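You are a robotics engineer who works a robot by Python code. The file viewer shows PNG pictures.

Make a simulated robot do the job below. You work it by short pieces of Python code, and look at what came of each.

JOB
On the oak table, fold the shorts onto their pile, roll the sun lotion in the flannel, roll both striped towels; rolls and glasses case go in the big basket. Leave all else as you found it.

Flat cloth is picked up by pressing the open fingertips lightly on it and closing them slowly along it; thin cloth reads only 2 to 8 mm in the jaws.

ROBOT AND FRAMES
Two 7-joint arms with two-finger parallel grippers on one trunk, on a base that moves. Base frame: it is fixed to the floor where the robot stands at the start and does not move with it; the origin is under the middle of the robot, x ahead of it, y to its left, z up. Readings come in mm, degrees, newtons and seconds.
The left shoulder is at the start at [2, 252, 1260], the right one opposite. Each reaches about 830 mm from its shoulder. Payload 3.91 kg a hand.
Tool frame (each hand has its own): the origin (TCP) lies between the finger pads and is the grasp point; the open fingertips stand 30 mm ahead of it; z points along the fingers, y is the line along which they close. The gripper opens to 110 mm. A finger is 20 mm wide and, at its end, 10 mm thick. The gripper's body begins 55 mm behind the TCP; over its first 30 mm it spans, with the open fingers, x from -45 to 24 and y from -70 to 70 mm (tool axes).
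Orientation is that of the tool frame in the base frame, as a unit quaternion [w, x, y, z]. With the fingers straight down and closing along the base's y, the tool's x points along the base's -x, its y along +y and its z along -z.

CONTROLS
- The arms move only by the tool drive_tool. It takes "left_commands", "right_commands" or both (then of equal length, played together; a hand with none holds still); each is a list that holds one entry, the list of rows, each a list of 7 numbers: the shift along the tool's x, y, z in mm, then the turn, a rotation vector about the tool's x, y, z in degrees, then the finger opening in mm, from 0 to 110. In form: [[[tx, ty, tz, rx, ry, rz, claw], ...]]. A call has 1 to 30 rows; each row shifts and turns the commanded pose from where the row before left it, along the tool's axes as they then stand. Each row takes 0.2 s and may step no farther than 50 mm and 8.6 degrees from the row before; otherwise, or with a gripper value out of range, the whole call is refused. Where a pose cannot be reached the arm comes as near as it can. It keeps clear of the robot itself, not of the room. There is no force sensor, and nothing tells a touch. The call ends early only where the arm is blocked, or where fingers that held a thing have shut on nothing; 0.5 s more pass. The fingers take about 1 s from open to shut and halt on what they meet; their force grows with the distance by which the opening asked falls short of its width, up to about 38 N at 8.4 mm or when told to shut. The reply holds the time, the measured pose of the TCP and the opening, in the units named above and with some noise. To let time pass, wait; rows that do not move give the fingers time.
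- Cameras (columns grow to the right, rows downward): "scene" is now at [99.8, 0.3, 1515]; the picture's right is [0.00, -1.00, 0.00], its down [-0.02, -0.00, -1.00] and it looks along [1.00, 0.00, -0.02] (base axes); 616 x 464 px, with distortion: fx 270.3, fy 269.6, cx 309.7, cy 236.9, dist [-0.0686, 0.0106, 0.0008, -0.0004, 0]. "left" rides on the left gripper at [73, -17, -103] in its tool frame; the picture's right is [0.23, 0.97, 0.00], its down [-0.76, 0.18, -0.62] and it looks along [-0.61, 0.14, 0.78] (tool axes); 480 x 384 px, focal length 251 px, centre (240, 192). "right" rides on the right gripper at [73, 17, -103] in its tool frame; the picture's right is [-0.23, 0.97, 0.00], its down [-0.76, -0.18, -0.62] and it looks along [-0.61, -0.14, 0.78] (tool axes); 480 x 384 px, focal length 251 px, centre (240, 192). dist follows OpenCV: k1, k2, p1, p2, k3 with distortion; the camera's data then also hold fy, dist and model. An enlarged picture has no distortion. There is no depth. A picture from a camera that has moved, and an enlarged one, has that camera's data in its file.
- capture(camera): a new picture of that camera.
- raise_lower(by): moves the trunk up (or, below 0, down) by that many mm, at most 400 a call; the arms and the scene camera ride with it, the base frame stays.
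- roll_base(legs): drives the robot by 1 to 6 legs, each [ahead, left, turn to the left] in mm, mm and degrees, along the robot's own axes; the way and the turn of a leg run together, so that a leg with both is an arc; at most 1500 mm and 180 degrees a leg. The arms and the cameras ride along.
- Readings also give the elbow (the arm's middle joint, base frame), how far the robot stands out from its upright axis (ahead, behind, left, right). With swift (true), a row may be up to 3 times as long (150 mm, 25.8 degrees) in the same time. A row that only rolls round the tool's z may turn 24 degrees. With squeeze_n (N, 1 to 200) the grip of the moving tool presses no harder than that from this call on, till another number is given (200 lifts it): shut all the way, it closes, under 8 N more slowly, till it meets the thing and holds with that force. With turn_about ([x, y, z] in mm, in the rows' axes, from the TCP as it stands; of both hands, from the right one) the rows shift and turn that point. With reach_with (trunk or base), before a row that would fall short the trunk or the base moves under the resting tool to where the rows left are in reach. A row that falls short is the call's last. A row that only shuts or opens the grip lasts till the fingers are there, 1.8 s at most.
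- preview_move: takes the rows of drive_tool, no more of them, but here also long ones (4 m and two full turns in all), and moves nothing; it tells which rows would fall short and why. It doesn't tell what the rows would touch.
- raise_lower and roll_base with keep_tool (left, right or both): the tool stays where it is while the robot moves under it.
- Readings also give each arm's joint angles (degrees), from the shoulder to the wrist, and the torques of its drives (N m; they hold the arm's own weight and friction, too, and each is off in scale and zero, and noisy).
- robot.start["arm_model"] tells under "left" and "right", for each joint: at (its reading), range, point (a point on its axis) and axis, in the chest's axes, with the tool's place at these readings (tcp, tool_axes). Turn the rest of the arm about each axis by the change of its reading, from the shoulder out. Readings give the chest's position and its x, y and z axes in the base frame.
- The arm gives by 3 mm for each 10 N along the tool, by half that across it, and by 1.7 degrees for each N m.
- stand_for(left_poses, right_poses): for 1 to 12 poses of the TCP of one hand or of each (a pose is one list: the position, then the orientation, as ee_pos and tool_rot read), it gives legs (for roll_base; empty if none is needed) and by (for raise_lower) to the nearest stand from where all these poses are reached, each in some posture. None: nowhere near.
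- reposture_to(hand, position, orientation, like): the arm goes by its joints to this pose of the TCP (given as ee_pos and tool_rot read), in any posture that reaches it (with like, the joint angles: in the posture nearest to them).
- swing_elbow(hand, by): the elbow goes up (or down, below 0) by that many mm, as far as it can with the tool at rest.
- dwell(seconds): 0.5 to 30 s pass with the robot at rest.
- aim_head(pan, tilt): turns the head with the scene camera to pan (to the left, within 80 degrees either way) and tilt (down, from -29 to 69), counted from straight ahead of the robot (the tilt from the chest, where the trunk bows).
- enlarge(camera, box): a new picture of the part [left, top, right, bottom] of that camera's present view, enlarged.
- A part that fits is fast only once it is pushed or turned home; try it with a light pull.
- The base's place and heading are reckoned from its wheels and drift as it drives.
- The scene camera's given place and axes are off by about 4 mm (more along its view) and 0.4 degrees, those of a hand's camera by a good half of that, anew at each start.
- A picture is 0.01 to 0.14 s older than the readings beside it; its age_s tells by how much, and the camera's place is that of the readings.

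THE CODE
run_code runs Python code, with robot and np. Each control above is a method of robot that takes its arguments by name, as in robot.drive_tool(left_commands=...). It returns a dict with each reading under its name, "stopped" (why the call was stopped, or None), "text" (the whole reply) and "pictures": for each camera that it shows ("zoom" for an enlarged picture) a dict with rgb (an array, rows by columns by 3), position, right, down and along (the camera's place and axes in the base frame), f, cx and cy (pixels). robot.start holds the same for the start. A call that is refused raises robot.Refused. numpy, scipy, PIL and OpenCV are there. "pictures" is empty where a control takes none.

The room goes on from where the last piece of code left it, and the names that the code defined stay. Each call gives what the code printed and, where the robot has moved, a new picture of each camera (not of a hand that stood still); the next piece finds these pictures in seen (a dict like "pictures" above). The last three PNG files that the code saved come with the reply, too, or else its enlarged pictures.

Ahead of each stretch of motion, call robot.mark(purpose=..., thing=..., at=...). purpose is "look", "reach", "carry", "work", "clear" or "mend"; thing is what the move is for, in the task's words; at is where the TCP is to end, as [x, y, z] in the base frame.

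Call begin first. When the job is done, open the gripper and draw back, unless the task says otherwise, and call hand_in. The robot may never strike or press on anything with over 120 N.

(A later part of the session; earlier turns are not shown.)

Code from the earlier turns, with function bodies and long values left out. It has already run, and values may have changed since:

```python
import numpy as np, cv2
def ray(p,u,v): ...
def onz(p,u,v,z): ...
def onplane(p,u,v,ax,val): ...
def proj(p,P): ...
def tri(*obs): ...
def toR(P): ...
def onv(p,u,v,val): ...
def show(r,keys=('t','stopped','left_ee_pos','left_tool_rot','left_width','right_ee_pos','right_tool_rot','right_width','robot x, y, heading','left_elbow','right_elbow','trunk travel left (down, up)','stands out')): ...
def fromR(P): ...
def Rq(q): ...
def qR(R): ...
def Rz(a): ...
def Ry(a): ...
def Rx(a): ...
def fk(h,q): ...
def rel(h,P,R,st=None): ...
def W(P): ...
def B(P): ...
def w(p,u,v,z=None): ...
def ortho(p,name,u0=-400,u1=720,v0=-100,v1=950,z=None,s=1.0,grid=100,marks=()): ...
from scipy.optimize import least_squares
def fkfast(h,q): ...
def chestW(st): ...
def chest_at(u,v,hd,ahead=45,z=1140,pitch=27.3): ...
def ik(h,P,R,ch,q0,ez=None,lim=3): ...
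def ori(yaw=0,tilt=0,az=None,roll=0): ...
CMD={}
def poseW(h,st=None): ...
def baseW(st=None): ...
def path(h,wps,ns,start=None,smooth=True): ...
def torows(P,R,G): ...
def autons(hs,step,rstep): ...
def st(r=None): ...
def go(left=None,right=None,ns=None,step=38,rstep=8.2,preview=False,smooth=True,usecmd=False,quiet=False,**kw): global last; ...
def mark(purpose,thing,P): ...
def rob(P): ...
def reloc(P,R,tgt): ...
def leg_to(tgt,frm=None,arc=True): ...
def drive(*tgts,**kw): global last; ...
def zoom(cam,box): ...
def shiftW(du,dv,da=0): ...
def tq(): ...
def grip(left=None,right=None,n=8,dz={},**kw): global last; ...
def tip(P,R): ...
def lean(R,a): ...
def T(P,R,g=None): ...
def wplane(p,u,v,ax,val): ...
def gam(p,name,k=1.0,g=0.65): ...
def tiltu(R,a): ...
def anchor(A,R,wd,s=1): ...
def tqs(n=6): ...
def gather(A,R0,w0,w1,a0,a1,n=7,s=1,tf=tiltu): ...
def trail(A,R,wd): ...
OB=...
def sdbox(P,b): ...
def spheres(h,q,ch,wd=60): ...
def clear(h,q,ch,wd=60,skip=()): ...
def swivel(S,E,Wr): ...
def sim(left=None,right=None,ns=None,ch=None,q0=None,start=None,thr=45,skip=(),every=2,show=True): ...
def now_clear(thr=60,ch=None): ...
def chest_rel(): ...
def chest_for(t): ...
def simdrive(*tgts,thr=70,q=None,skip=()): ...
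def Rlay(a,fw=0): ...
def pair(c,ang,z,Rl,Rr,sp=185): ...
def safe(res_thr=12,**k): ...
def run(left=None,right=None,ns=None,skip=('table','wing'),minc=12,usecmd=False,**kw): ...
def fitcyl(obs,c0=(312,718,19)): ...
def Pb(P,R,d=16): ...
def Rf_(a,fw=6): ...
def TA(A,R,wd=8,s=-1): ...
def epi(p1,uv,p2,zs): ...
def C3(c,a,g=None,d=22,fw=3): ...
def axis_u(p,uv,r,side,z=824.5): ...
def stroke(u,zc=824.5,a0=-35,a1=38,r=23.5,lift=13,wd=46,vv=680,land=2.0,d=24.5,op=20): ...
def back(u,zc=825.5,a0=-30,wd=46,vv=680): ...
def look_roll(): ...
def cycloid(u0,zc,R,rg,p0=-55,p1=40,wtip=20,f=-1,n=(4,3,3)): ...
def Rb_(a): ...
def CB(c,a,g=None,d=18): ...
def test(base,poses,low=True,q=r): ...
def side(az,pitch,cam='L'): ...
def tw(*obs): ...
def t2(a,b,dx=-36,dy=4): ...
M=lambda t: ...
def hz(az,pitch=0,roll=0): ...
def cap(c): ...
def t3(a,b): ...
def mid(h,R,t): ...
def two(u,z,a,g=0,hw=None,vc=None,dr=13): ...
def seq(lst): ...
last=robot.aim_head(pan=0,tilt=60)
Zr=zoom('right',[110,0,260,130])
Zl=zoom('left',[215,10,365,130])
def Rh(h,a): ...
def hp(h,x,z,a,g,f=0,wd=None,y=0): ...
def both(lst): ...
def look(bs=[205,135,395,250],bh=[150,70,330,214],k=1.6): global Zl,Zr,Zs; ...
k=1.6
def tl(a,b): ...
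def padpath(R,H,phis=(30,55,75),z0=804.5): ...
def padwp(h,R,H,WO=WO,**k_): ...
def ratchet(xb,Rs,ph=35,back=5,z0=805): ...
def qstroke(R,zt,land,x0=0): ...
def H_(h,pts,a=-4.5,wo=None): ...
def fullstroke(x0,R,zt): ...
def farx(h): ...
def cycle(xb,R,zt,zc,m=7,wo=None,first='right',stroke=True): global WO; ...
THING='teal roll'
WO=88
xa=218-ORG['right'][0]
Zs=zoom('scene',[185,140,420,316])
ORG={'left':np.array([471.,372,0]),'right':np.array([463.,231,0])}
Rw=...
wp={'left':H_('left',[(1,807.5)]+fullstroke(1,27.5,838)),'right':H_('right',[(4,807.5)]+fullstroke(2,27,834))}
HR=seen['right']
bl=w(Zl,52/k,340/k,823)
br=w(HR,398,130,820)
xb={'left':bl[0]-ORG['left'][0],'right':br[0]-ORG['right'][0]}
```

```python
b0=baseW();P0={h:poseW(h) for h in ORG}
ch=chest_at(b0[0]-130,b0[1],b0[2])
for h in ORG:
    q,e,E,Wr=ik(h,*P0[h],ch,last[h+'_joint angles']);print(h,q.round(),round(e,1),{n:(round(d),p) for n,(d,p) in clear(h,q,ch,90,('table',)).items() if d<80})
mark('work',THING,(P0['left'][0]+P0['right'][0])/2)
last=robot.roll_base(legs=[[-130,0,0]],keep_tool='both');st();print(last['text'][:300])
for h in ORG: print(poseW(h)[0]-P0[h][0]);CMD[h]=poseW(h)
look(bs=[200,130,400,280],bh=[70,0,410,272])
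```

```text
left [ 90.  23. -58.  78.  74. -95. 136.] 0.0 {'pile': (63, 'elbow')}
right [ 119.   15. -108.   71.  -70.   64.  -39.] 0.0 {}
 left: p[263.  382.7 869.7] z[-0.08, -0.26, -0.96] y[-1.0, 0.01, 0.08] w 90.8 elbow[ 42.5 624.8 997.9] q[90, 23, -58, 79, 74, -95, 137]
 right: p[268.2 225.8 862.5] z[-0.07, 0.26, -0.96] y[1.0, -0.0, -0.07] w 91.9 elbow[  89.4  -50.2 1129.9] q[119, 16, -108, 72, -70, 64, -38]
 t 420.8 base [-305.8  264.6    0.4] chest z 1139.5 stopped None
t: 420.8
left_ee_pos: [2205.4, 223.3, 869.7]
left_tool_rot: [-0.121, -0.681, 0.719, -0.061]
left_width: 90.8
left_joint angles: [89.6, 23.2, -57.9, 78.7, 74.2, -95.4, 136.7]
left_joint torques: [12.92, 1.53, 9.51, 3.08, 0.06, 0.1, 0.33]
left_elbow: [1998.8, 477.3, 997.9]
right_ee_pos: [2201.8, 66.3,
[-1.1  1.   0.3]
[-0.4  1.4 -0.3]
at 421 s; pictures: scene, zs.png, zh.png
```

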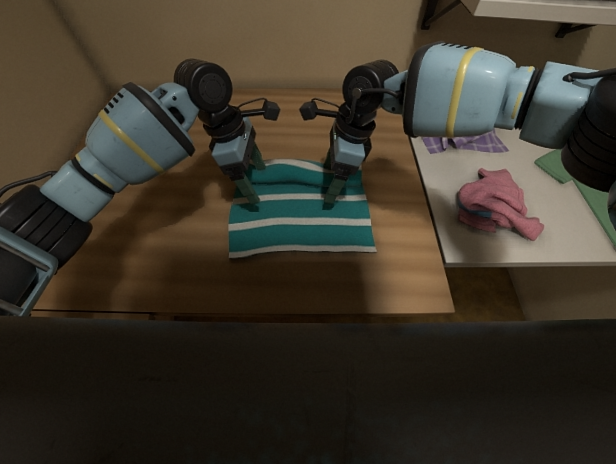

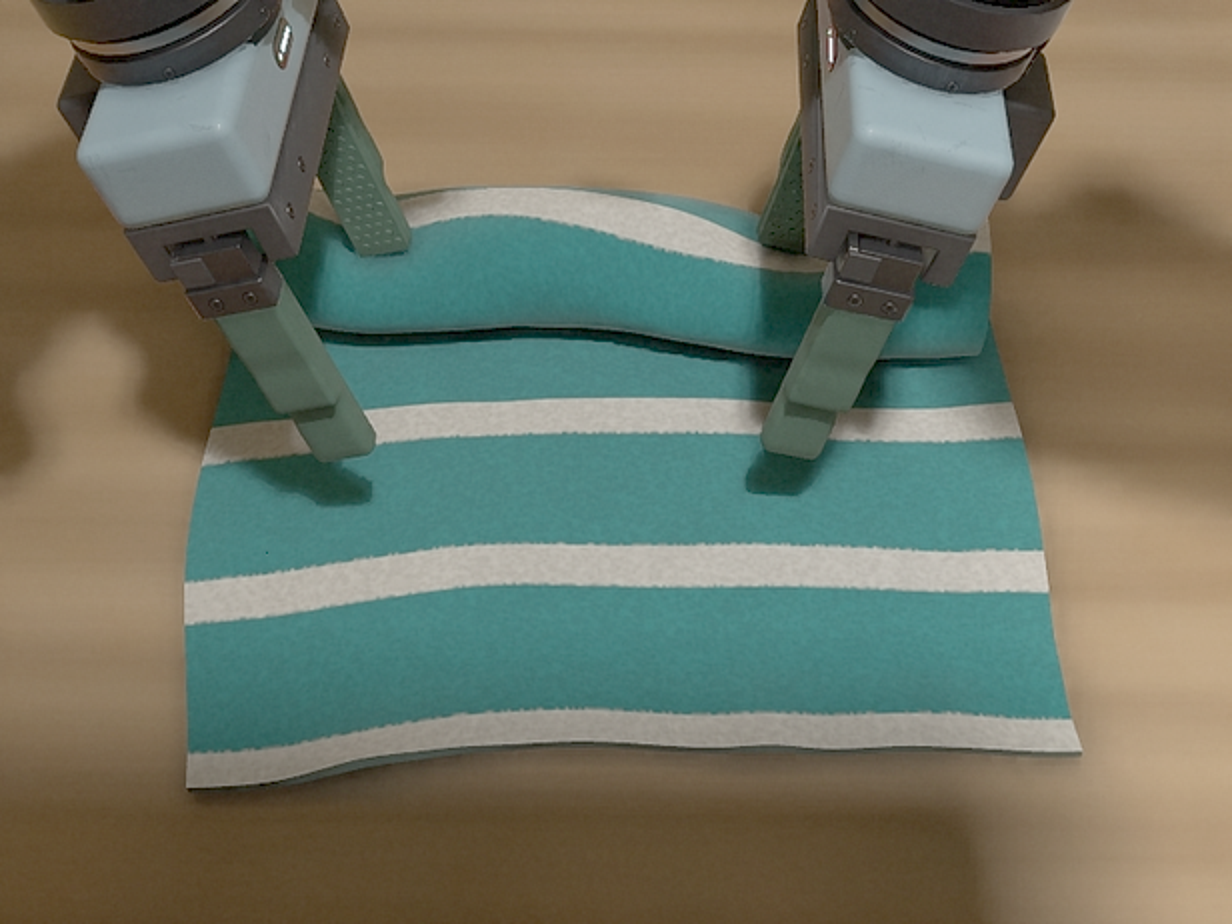

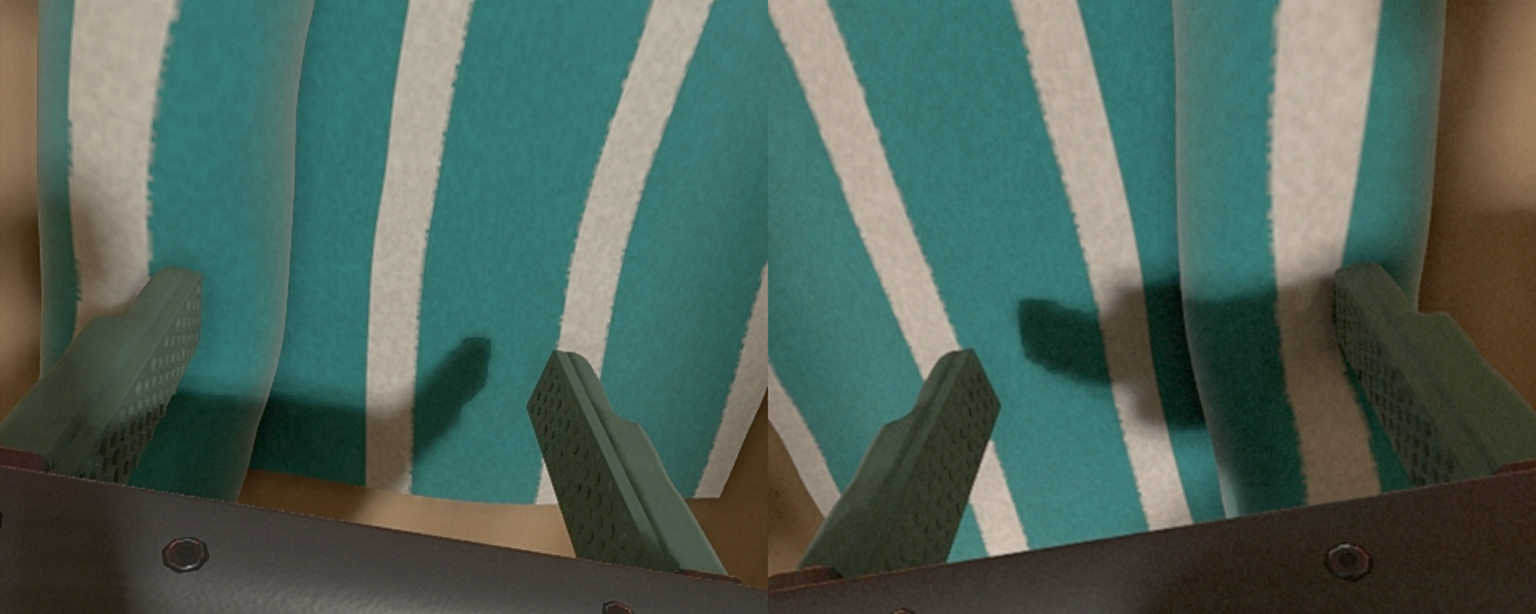

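```python
import inspect
print(OB)
look(bs=[190,130,430,290],bh=[70,0,410,272])
st()
```

```text
{'table': [0, 700, 0, 915, 770, 801], 'wtable': [90, 700, -900, 0, 770, 801], 'witems': [140, 660, -700, -15, 800, 862], 'wing': [-750, 0, 557, 915, 770, 801], 'wallL': [-3000, 800, 908, 1200, 0, 2500], 'wallB': [700, 900, -1500, 1200, 0, 2500], 'wshelf': [428, 700, -450, -3, 1099, 1126], 'wbask': [440, 700, -400, -70, 1120, 1230], 'shelf': [-745, -260, 695, 915, 1154, 1180], 'towels': [-745, -500, 705, 915, 1180, 1255], 'basket': [-737, -320, 568, 910, 800, 914], 'counter': [-1700, -745, 575, 915, 700, 905], 'teapot': [-1030, -780, 620, 800, 900, 1040], 'cab': [-1900, -750, 600, 915, 1305, 2100], 'bracket': [-300, -260, 780, 915, 1040, 1150], 'pile': [-300, -20, 575, 905, 800, 875], 'case': [495, 585, 655, 835, 800, 845], 'flask': [-900, -760, 800, 915, 900, 1200], 'bracket2': [-720, -680, 780, 915, 1040, 1150], 'rimF': [-737, -320, 568, 592, 800, 914], 'rimR': [-345, -320, 568, 910, 800, 914], 'rimL': [-737, -712, 568, 910, 800, 914], 'rimB': [-737, -320, 888, 910, 800, 914], 'grey': [-1900, -560, -900, -265, 600, 830]}
 left: p[263.  382.7 869.7] z[-0.08, -0.26, -0.96] y[-1.0, 0.01, 0.08] w 90.8 elbow[ 42.5 624.8 997.9] q[90, 23, -58, 79, 74, -95, 137]
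 right: p[268.2 225.8 862.5] z[-0.07, 0.26, -0.96] y[1.0, -0.0, -0.07] w 91.9 elbow[  89.4  -50.2 1129.9] q[119, 16, -108, 72, -70, 64, -38]
 t 420.8 base [-305.8  264.6    0.4] chest z 1139.5 stopped None
at 421 s; pictures: zs.png, zh.png
```

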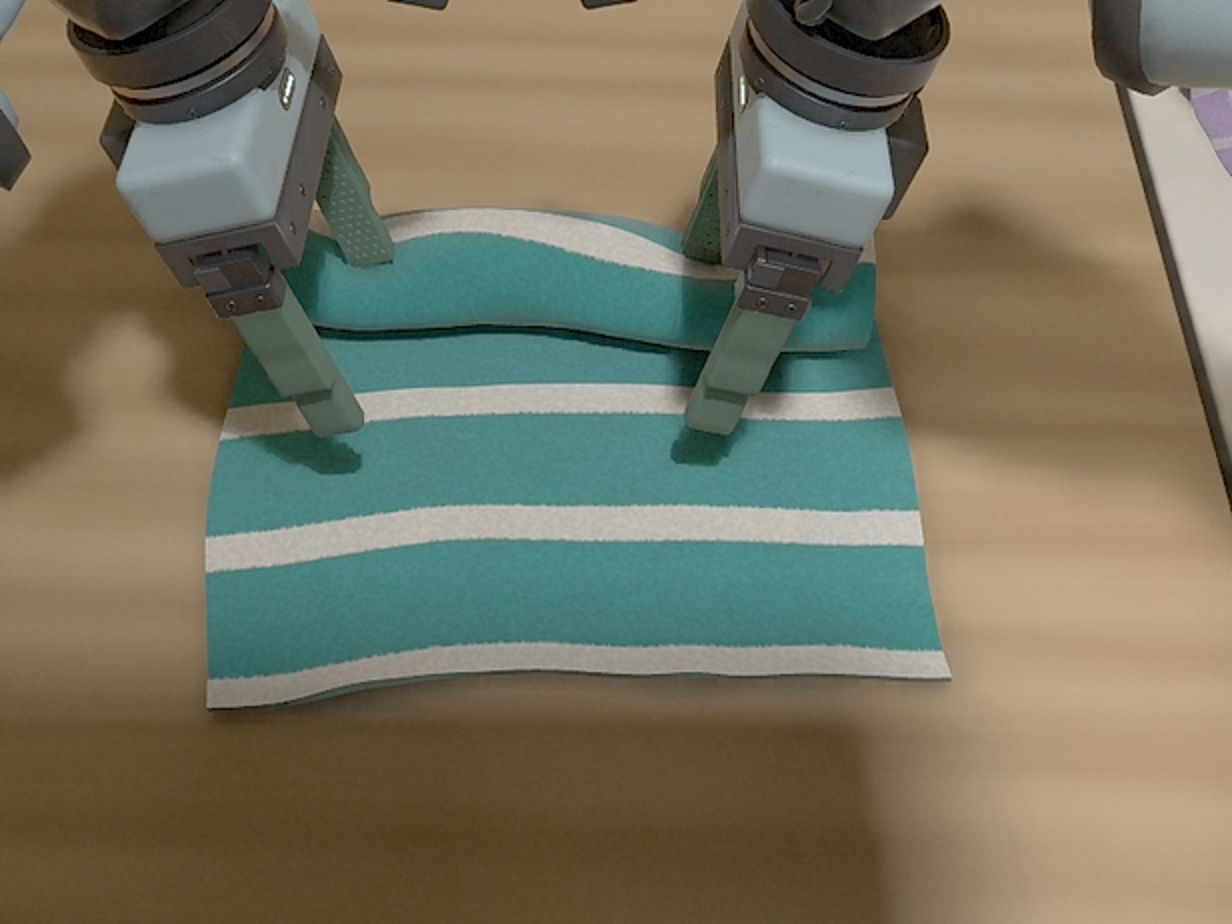

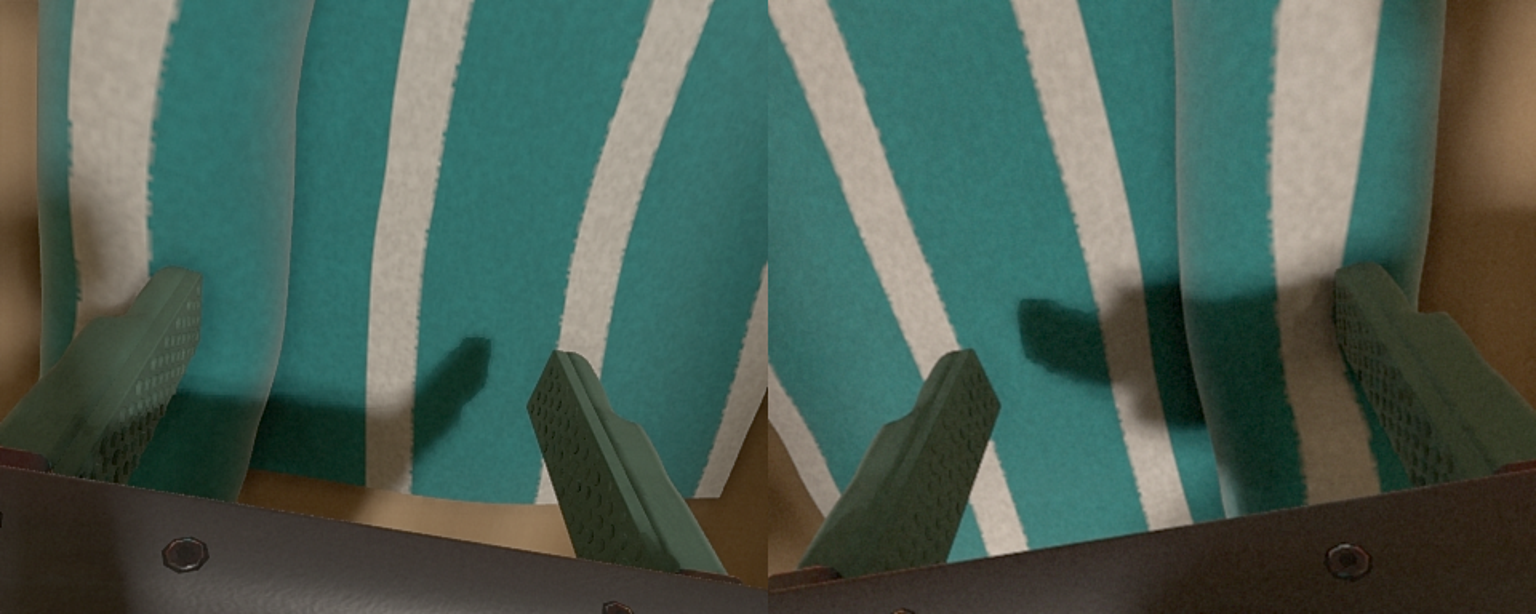

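```python
k=1.6
print('left back',w(Zl,40/k,300/k,825),'front',w(Zl,288/k,300/k,825))
print('right back',w(Zr,(1422-768)/k,280/k,822),'front',w(Zr,(1182-768)/k,280/k,822))
print(farx('left'),farx('right'),ORG)
print('tail',w(Zs,208/2,708/2,803),w(Zs,950/2,680/2,803),w(Zs,550/2,672/2,803))
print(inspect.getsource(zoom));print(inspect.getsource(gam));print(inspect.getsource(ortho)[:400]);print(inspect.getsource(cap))
```

```text
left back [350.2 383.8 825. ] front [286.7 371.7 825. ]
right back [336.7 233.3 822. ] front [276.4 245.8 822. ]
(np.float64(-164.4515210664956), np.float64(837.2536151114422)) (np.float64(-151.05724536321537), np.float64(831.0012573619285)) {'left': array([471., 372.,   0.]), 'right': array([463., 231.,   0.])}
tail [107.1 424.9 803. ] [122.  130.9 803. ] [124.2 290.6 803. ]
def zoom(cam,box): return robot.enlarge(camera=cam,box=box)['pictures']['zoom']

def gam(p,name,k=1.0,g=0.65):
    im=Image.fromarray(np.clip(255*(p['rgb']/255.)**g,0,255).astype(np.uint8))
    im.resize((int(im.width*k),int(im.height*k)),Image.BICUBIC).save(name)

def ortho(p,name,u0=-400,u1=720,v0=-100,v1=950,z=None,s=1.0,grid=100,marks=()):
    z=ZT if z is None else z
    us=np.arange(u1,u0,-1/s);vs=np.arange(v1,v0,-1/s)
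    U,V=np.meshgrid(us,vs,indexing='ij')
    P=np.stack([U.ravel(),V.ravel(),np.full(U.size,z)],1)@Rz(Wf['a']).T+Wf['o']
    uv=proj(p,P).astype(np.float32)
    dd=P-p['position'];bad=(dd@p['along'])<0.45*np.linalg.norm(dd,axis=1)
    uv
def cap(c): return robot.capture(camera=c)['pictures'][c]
at 421 s; pictures: none, as the robot has not moved
```

```python
r=cycle({'left':-120,'right':-126},{'left':31,'right':31},{'left':839,'right':834},874,m=9,wo=96,first='right')
look(bs=[190,150,430,310],bh=[70,0,410,272])
```

```text
sim left {'pile': (36, 'elbow', 15)}
 sim right {}
[2, 1, 2, 2, 2, 2, 1, 1, 1, 1, 1] every row is in reach
left err [ 0.   0.1 -0.1] 0.3
right err [ 0.2  0.3 -0.3] 0.2
 left: p[196.8 382.2 871.6] z[-0.07, -0.26, -0.96] y[-1.0, 0.01, 0.07] w 95.7 elbow[ 16.  658.  977.1] q[84, 30, -56, 98, 74, -97, 147]
 right: p[182.8 226.  865.6] z[-0.07, 0.26, -0.96] y[1.0, -0.01, -0.08] w 96.0 elbow[  79.6  -88.7 1152.9] q[123, 22, -112, 96, -76, 57, -21]
 t 424.5 base [-305.6  264.6    0.4] chest z 1140.2 stopped None
at 425 s; pictures: scene, right, left, zs.png, zh.png
```

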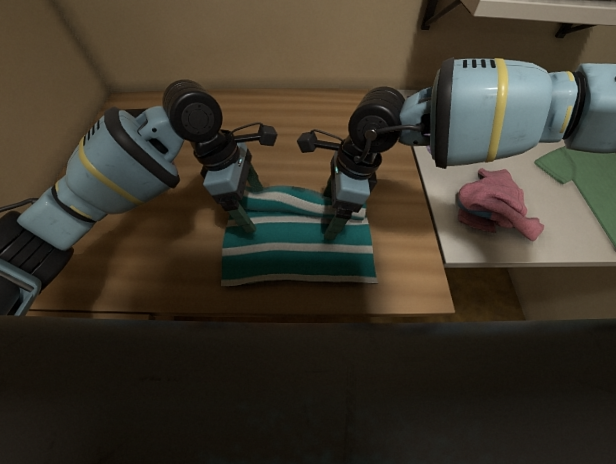

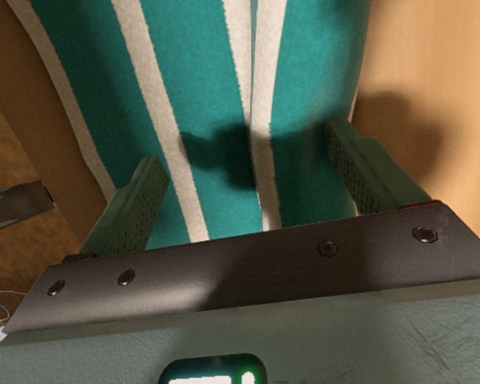

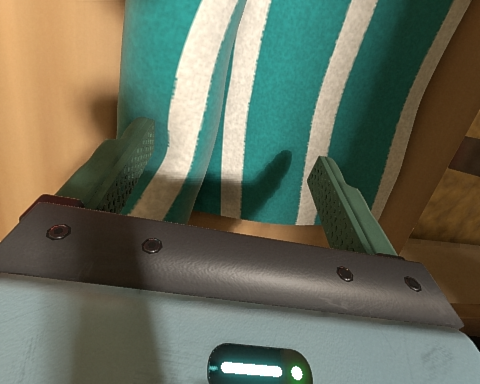

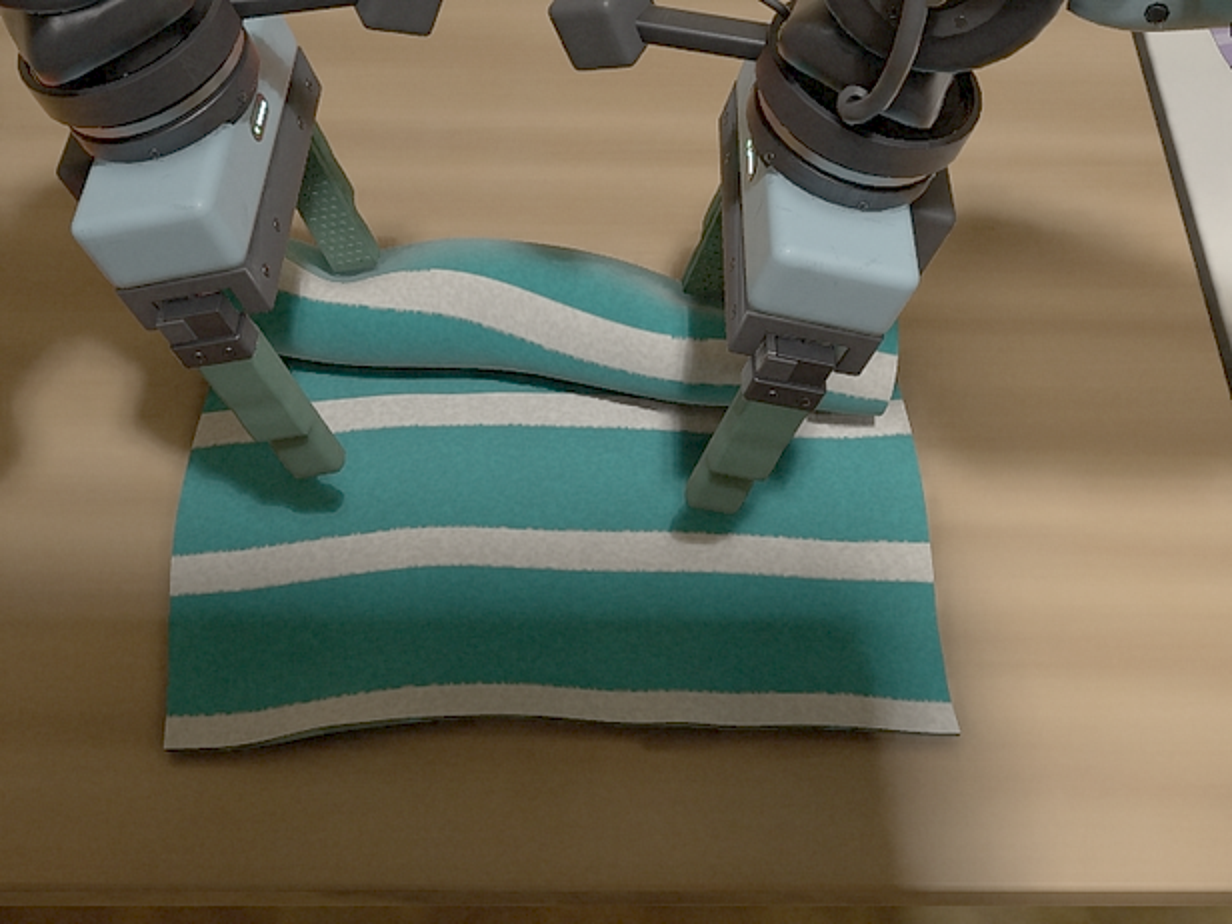

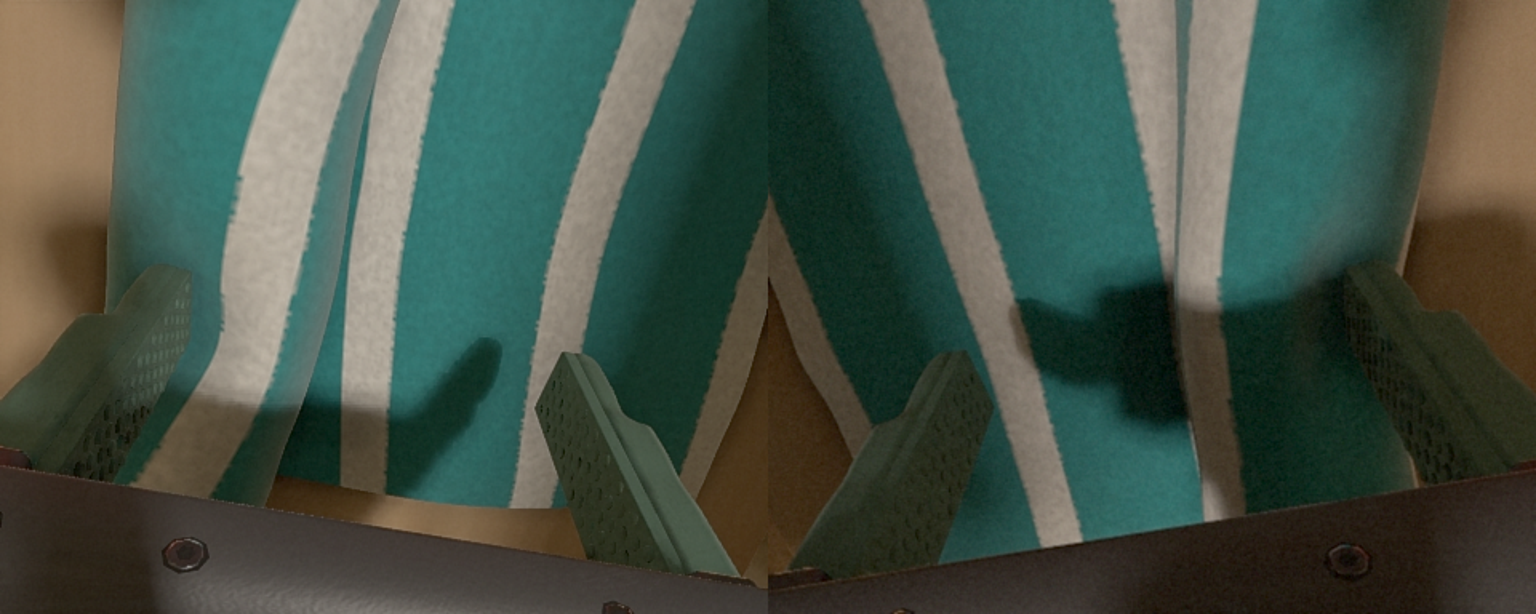

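```python
print('left back',w(Zl,108/k,280/k,825),'front',w(Zl,335/k,300/k,822))
print('right back',w(Zr,(1405-768)/k,260/k,822),'front',w(Zr,(1178-768)/k,280/k,818))
print(farx('left'),farx('right'))
print('tail',w(Zs,165/2,748/2,803),w(Zs,958/2,734/2,803),w(Zs,550/2,718/2,803))
for y in (685,567,527,425,393): print(y,w(Zs,500/2,y/2,805))
print('table edge',w(Zs,500/2,892/2,801))
S=seen['scene'];print(w(S,455,313),w(S,300,317))
for h in('left','right'): print(h,np.round(last[h+'_joint torques'],1) if h+'_joint torques' in last else [k_ for k_ in last.keys()])
```

```text
left back [268.1 375.5 825. ] front [207.4 369.8 822. ]
right back [248.4 238.5 822. ] front [189.1 245.1 818. ]
(np.float64(-228.71428571428564), np.float64(839.0)) (np.float64(-234.71428571428567), np.float64(834.0))
tail [ 48.7 431.  803. ] [ 56.7 136.  803. ] [ 61.7 288.5 803. ]
685 [ 74.  307.7 805. ]
567 [124.1 310.3 805. ]
527 [142.3 311.2 805. ]
425 [191.4 313.6 805. ]
393 [207.7 314.5 805. ]
table edge [ -2.6 304.2 801. ]
[  0.4  -0.8 801. ] [ -6.5 281.1 801. ]
left [11.2  1.4  8.4  2.7  0.3  0.   0.3]
right [16.7 -0.9  7.6 -0.7  0.4 -0.1  0.1]
at 425 s; pictures: none, as the robot has not moved
```

```python
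def rayW(p,x,y):
    o=W(np.array(p['position']));q=w(p,x,y,800);d=q-o;return o,d/np.linalg.norm(d)
def line_at(p,pix,v0,zg):
    """silhouette polyline in pixels -> tangent line in the u-z plane at v0"""
    o=W(np.array(p['position']));Q=np.array([w(p,x,y,zg) for x,y in pix]);i=np.argsort(Q[:,1]);u=np.interp(v0,Q[i,1],Q[i,0])
    d=np.array([u-o[0],zg-o[2]]);d/=np.linalg.norm(d);return np.array([u,zg]),np.array([-d[1],d[0]]),Q[:,1].min(),Q[:,1].max()
def ell(lines,zb=801):
    def f(x):
        uc,a,b=x;c=np.array([uc,zb+b]);return [abs((p-c)@n)-np.hypot(a*n[0],b*n[1]) for p,n,*_ in lines]
    s=least_squares(f,[np.mean([l[0][0] for l in lines]),30,25]);return s.x.round(1),s.fun.round(1)
sb=[(x/2,y/2) for x,y in[(300,245),(385,258),(430,243),(480,238),(550,245),(620,262),(680,283)]]
sf=[(x/2,y/2) for x,y in[(285,358),(350,366),(450,370),(550,380),(650,402),(720,412),(880,415)]]
lb=[(x/k,y/k) for x,y in[(124,0),(115,100),(110,200),(107,300)]];lf=[(x/k,y/k) for x,y in[(400,0),(372,100),(355,200),(335,300),(295,420),(268,500)]]
rb=[((x-768)/k,y/k) for x,y in[(1448,0),(1435,100),(1418,200),(1405,260),(1415,480)]];rf=[((x-768)/k,y/k) for x,y in[(1190,0),(1183,150),(1178,280),(1190,400),(1203,510)]]
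for v0 in(360,340,320): print(v0,ell([line_at(Zs,sb,v0,842),line_at(Zs,sf,v0,812),line_at(Zl,lb,v0,826),line_at(Zl,lf,v0,826)]))
for v0 in(300,280,260): print(v0,ell([line_at(Zs,sb,v0,842),line_at(Zs,sf,v0,812),line_at(Zr,rb,v0,826),line_at(Zr,rf,v0,826)]))
print(line_at(Zl,lb,330,826),line_at(Zr,rb,300,826),W(np.array(Zs['position'])))
```

```text
360 (array([238.6,  29.3,  19.2]), array([-1.6, -2.8,  1.1,  2.1]))
340 (array([237.4,  29. ,  25.3]), array([-0.5, -1.1,  0.3,  0.8]))
320 (array([236.5,  28.7,  27. ]), array([ 0.1,  0.3, -0.1, -0.2]))
300 (array([229.5,  25.1,  32.1]), array([-0., -0.,  0.,  0.]))
280 (array([226.6,  27. ,  30.1]), array([-0.2, -0.6,  0.1,  0.4]))
260 (array([222.7,  28. ,  27.9]), array([-0.3, -0.8,  0.2,  0.6]))
(array([267.2, 826. ]), array([1. , 0.3]), np.float64(312.42984362094967), np.float64(380.7191713518018)) (array([258.7, 826. ]), array([1. , 0.3]), np.float64(175.1948892369393), np.float64(291.48558734047555)) [-122.   262.9 1286. ]
at 425 s; pictures: none, as the robot has not moved
```

```python
wp={'left':H_('left',[(-242,846),(-262,848),(-292,846)]),'right':H_('right',[(-248,843),(-269,847),(-292,847)])}
mark('work',THING,(wp['left'][-1][0]+wp['right'][-1][0])/2)
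r=run(**wp,ns=[1,1,2],usecmd=True,smooth=False)
look(bs=[190,160,430,320],bh=[70,0,410,272])
```

```text
sim left {'pile': (18, 'elbow', 4)}
 sim right {}
[1, 1, 2] every row is in reach
left err [ 0.  -0.5 -0.1] 0.4
right err [-0.4  0.5 -0.2] 0.2
 left: p[133.5 382.2 878.6] z[-0.07, -0.26, -0.96] y[-1.0, 0.01, 0.07] w 95.7 elbow[ -4.6 684.  970. ] q[80, 35, -56, 113, 75, -98, 157]
 right: p[125.  226.7 878.7] z[-0.07, 0.26, -0.96] y[1.0, -0.01, -0.08] w 96.0 elbow[  72.5 -103.9 1169.1] q[126, 25, -113, 109, -81, 55, -10]
 t 425.8 base [-305.7  264.6    0.4] chest z 1139.9 stopped None
at 426 s; pictures: scene, right, left, zs.png, zh.png
```

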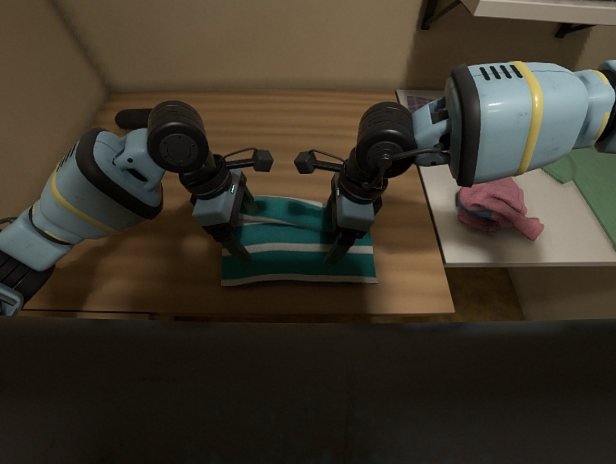

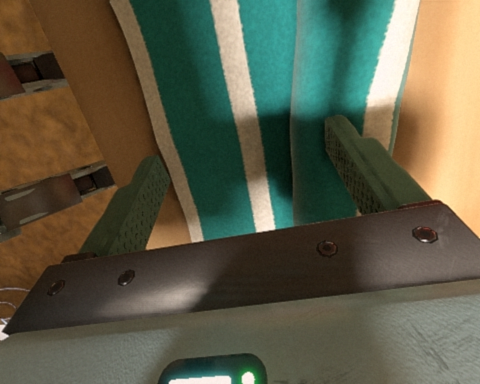

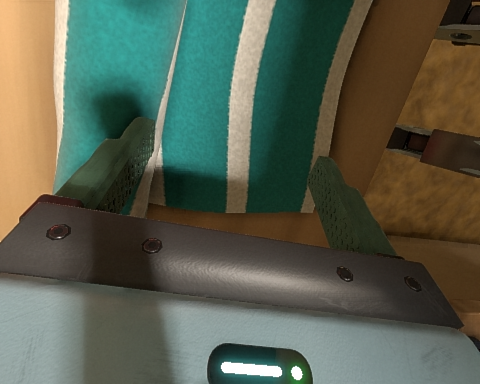

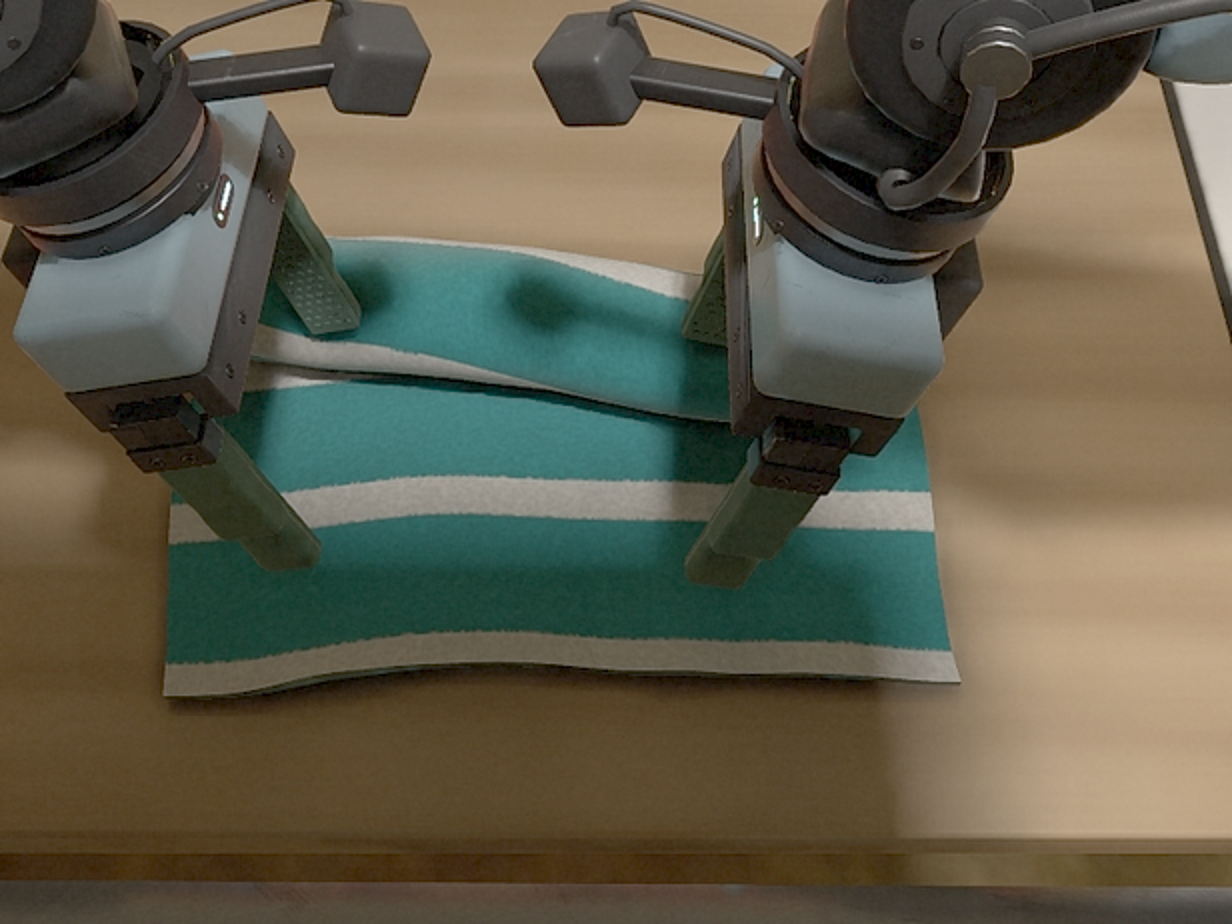

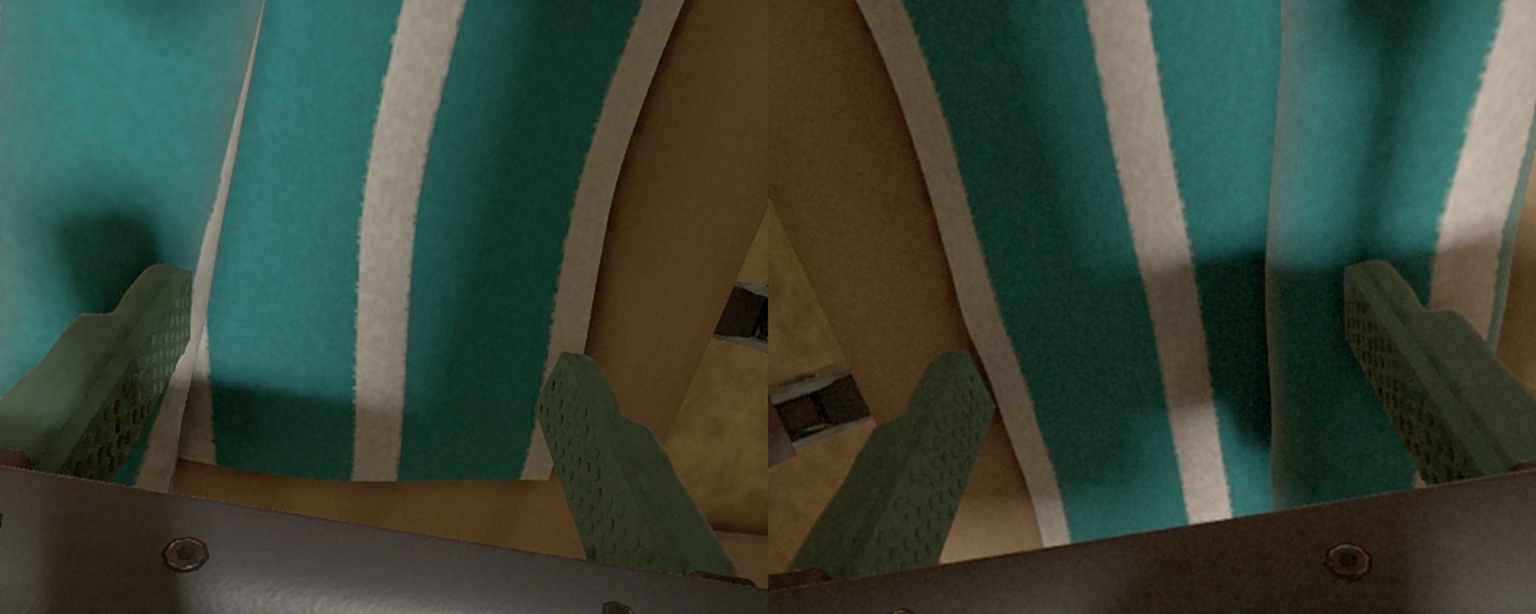

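```python
sb=[(x/2,y/2) for x,y in[(335,237),(430,238),(500,243),(550,251),(620,262),(695,275)]]
sf=[(x/2,y/2) for x,y in[(255,360),(350,369),(450,380),(550,393),(650,413),(725,422)]]
Zl2=cap('left');Zr2=cap('right')
lb=[(56,0),(56,60),(58,110),(59,150),(56,180)];lf=[(x/k,y/k) for x,y in[(262,0),(245,100),(222,200),(205,300),(185,420)]]
rb=[(419,0),(413,50),(402,110),(392,150)];rf=[((x-768)/k,y/k) for x,y in[(1282,0),(1275,150),(1267,280),(1270,400),(1273,500)]]
for v0 in(380,360,340,320): print(v0,ell([line_at(Zs,sb,v0,842),line_at(Zs,sf,v0,812),line_at(Zl2,lb,v0,826),line_at(Zl,lf,v0,826)]))
for v0 in(300,280,260,240): print(v0,ell([line_at(Zs,sb,v0,842),line_at(Zs,sf,v0,812),line_at(Zr2,rb,v0,826),line_at(Zr,rf,v0,826)]))
print('tail',w(Zs,165/2,696/2,803),w(Zs,958/2,682/2,803),w(Zs,550/2,664/2,803))
simdrive((-425,265,0.4))
```

```text
380 (array([207.8,  26.6,  29.1]), array([-0.2, -1.2,  0.1,  0.9]))
360 (array([206.6,  27.3,  29.5]), array([-0.1, -0.7,  0. ,  0.5]))
340 (array([204.9,  27.9,  30.2]), array([-0.1, -0.3,  0. ,  0.2]))
320 (array([203.5,  28.9,  29.4]), array([-0., -0.,  0.,  0.]))
300 (array([192.9,  24.4,  37.4]), array([-0. , -2. , -0.2,  1.4]))
280 (array([191.9,  26.9,  34.5]), array([-0.3, -1.8,  0. ,  1.3]))
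260 (array([189.6,  28.7,  32.5]), array([-0.4, -1.5,  0.2,  1.1]))
240 (array([186.7,  29.5,  31.3]), array([-0.6, -1.8,  0.3,  1.4]))
tail [ 48.6 430.6 803. ] [ 56.5 136.1 803. ] [ 62.3 288.3 803. ]
{('left', 'pile'): (19, 'elbow', [-314.0, 265.0, 0.0])}
at 426 s; pictures: none, as the robot has not moved
```

```python
mark('work',THING,(poseW('left')[0]+poseW('right')[0])/2)
r=drive((-420,265,0.4),keep_tool='both')
for h in('left','right'):
    print(h,poseW(h)[0]-CMD[h][0]);CMD[h]=poseW(h)
look(bs=[200,110,420,270],bh=[40,0,380,272])
```

```text
legs [[-114.3, 1.2, 0.0]] took 3.4
 left: p[135.9 382.9 877.6] z[-0.08, -0.26, -0.96] y[-1.0, 0.01, 0.08] w 95.7 elbow[-74.7 633.  992.9] q[88, 25, -56, 84, 74, -97, 140]
 right: p[128.  227.3 878.4] z[-0.08, 0.26, -0.96] y[1.0, -0.01, -0.08] w 96.0 elbow[ -25.6  -67.5 1144.2] q[121, 19, -108, 81, -71, 63, -32]
 t 429.2 base [-418.4  260.6    0.8] chest z 1139.7 stopped None
left [ 2.4  0.2 -1.1]
right [ 2.6  1.2 -0.5]
at 429 s; pictures: scene, zs.png, zh.png
```

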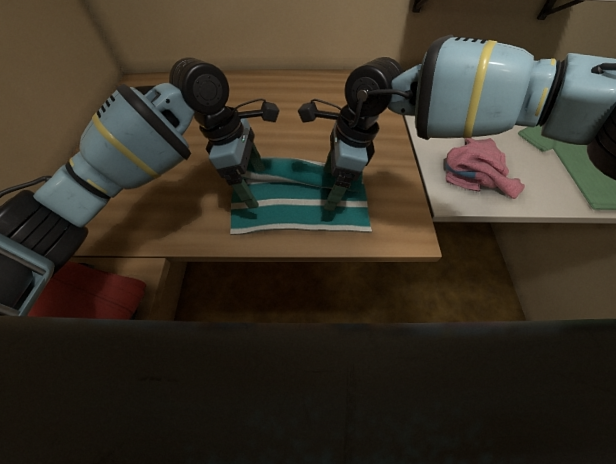

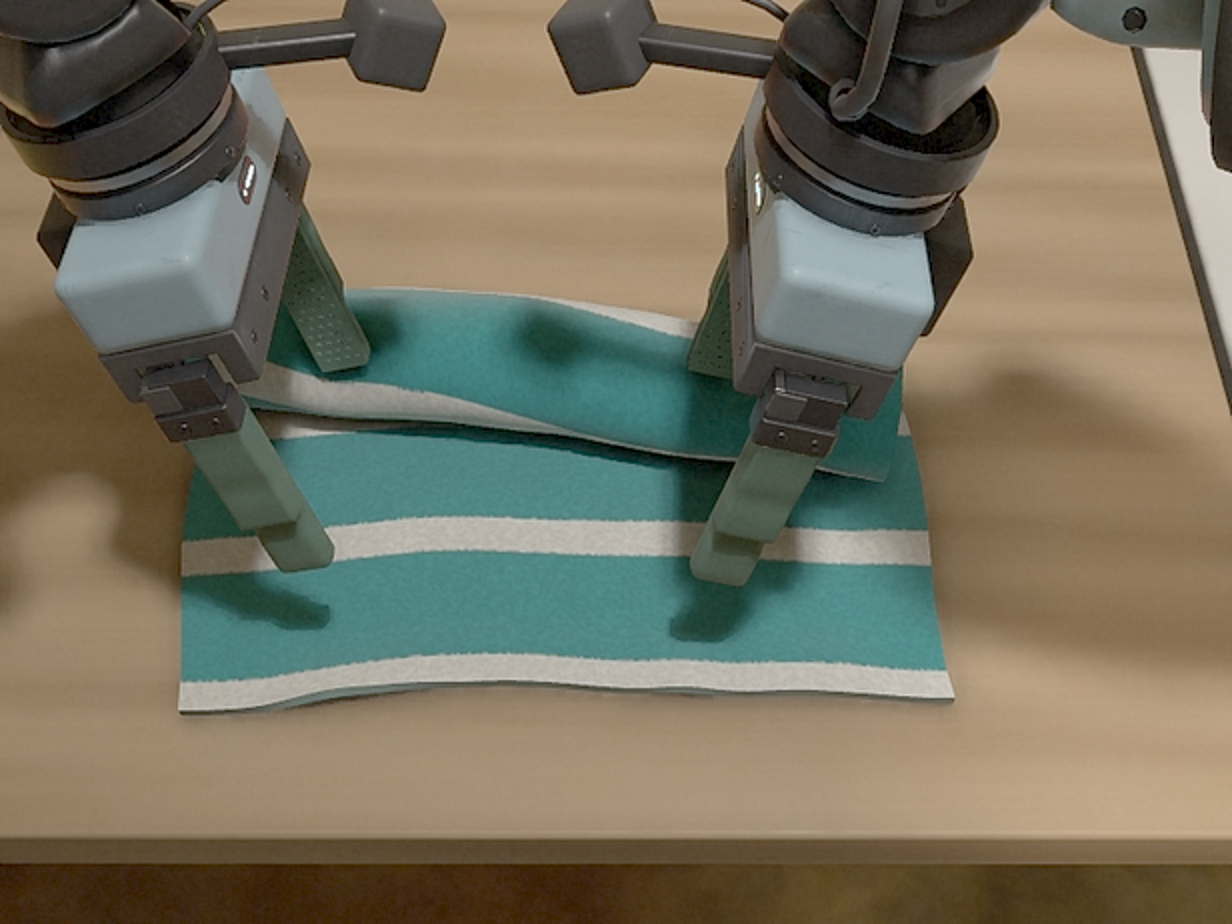

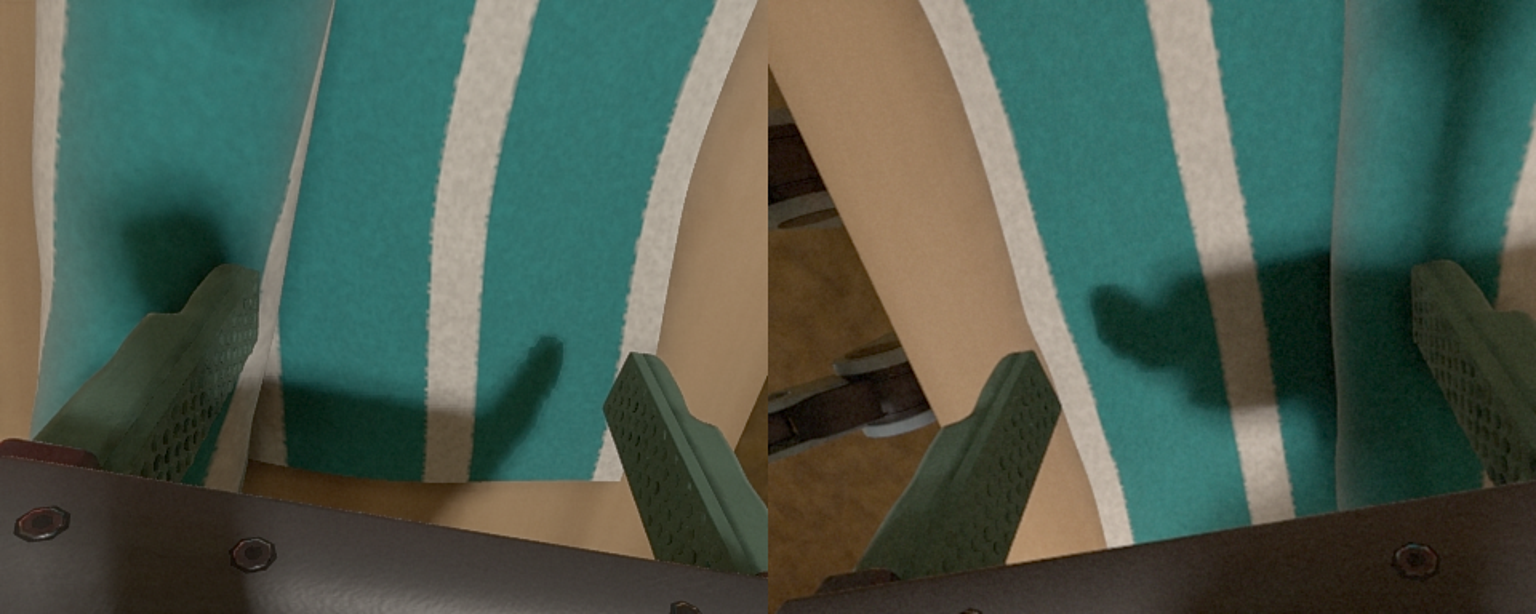

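```python
bl=w(Zl,40/k,290/k,826);br=w(cap('right'),400,115,828);print(bl,br)
xb={'left':bl[0]-ORG['left'][0],'right':br[0]-ORG['right'][0]};print(xb)
def cycle2(xb,R,zt,zc,m,first,ext={'left':0,'right':0},a=-4.5):
    pts={}
    for h in('left','right'):
        x,z=farx(h);hop=[(x+4,zc),(xb[h]+m[h]+2,zc-2),(xb[h]+m[h],808)]
        pts[h]=hop+[(xb[h]+3,808)]*3 if h==first else [(x,z)]*3+hop
        fs=fullstroke(xb[h]+2,R[h],zt[h]);fs[-1]=(fs[-1][0]-ext[h],fs[-1][1]-1);pts[h]+=fs
    wp={h:H_(h,pts[h],a=a,wo=WO) for h in pts}
    mark('work',THING,(wp['left'][-1][0]+wp['right'][-1][0])/2)
    return run(**wp,ns=[1,2,2,1,2,2]+[1]*5,usecmd=True,smooth=False)
r=cycle2(xb,{'left':32,'right':31},{'left':847,'right':849},880,{'left':9,'right':13},'left',{'left':2,'right':-10})
look(bs=[200,125,420,285],bh=[40,0,420,272])
```

```text
[242.3 386.8 826. ] [221.6 233.3 828. ]
{'left': np.float64(-228.67128175762383), 'right': np.float64(-241.3611320364622)}
 sim left {'pile': (29, 'elbow', 15)}
 sim right {}
[1, 2, 2, 1, 2, 2, 1, 1, 1, 1, 1] every row is in reach
left err [-1.1  0.1  0.3] 0.3
right err [-0.4 -0.5  0.8] 0.3
 left: p[ 81.5 383.3 879. ] z[-0.07, -0.26, -0.96] y[-1.0, 0.01, 0.07] w 95.7 elbow[-96.4 659.9 979.1] q[84, 30, -56, 99, 75, -98, 148]
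 right: p[ 76.9 226.1 880.7] z[-0.07, 0.26, -0.96] y[1.0, -0.01, -0.08] w 96.0 elbow[ -33.6  -89.8 1156.1] q[124, 23, -110, 95, -75, 60, -22]
 t 432.8 base [-418.5  260.6    0.8] chest z 1140.3 stopped None
at 433 s; pictures: scene, right, left, zs.png, zh.png
```

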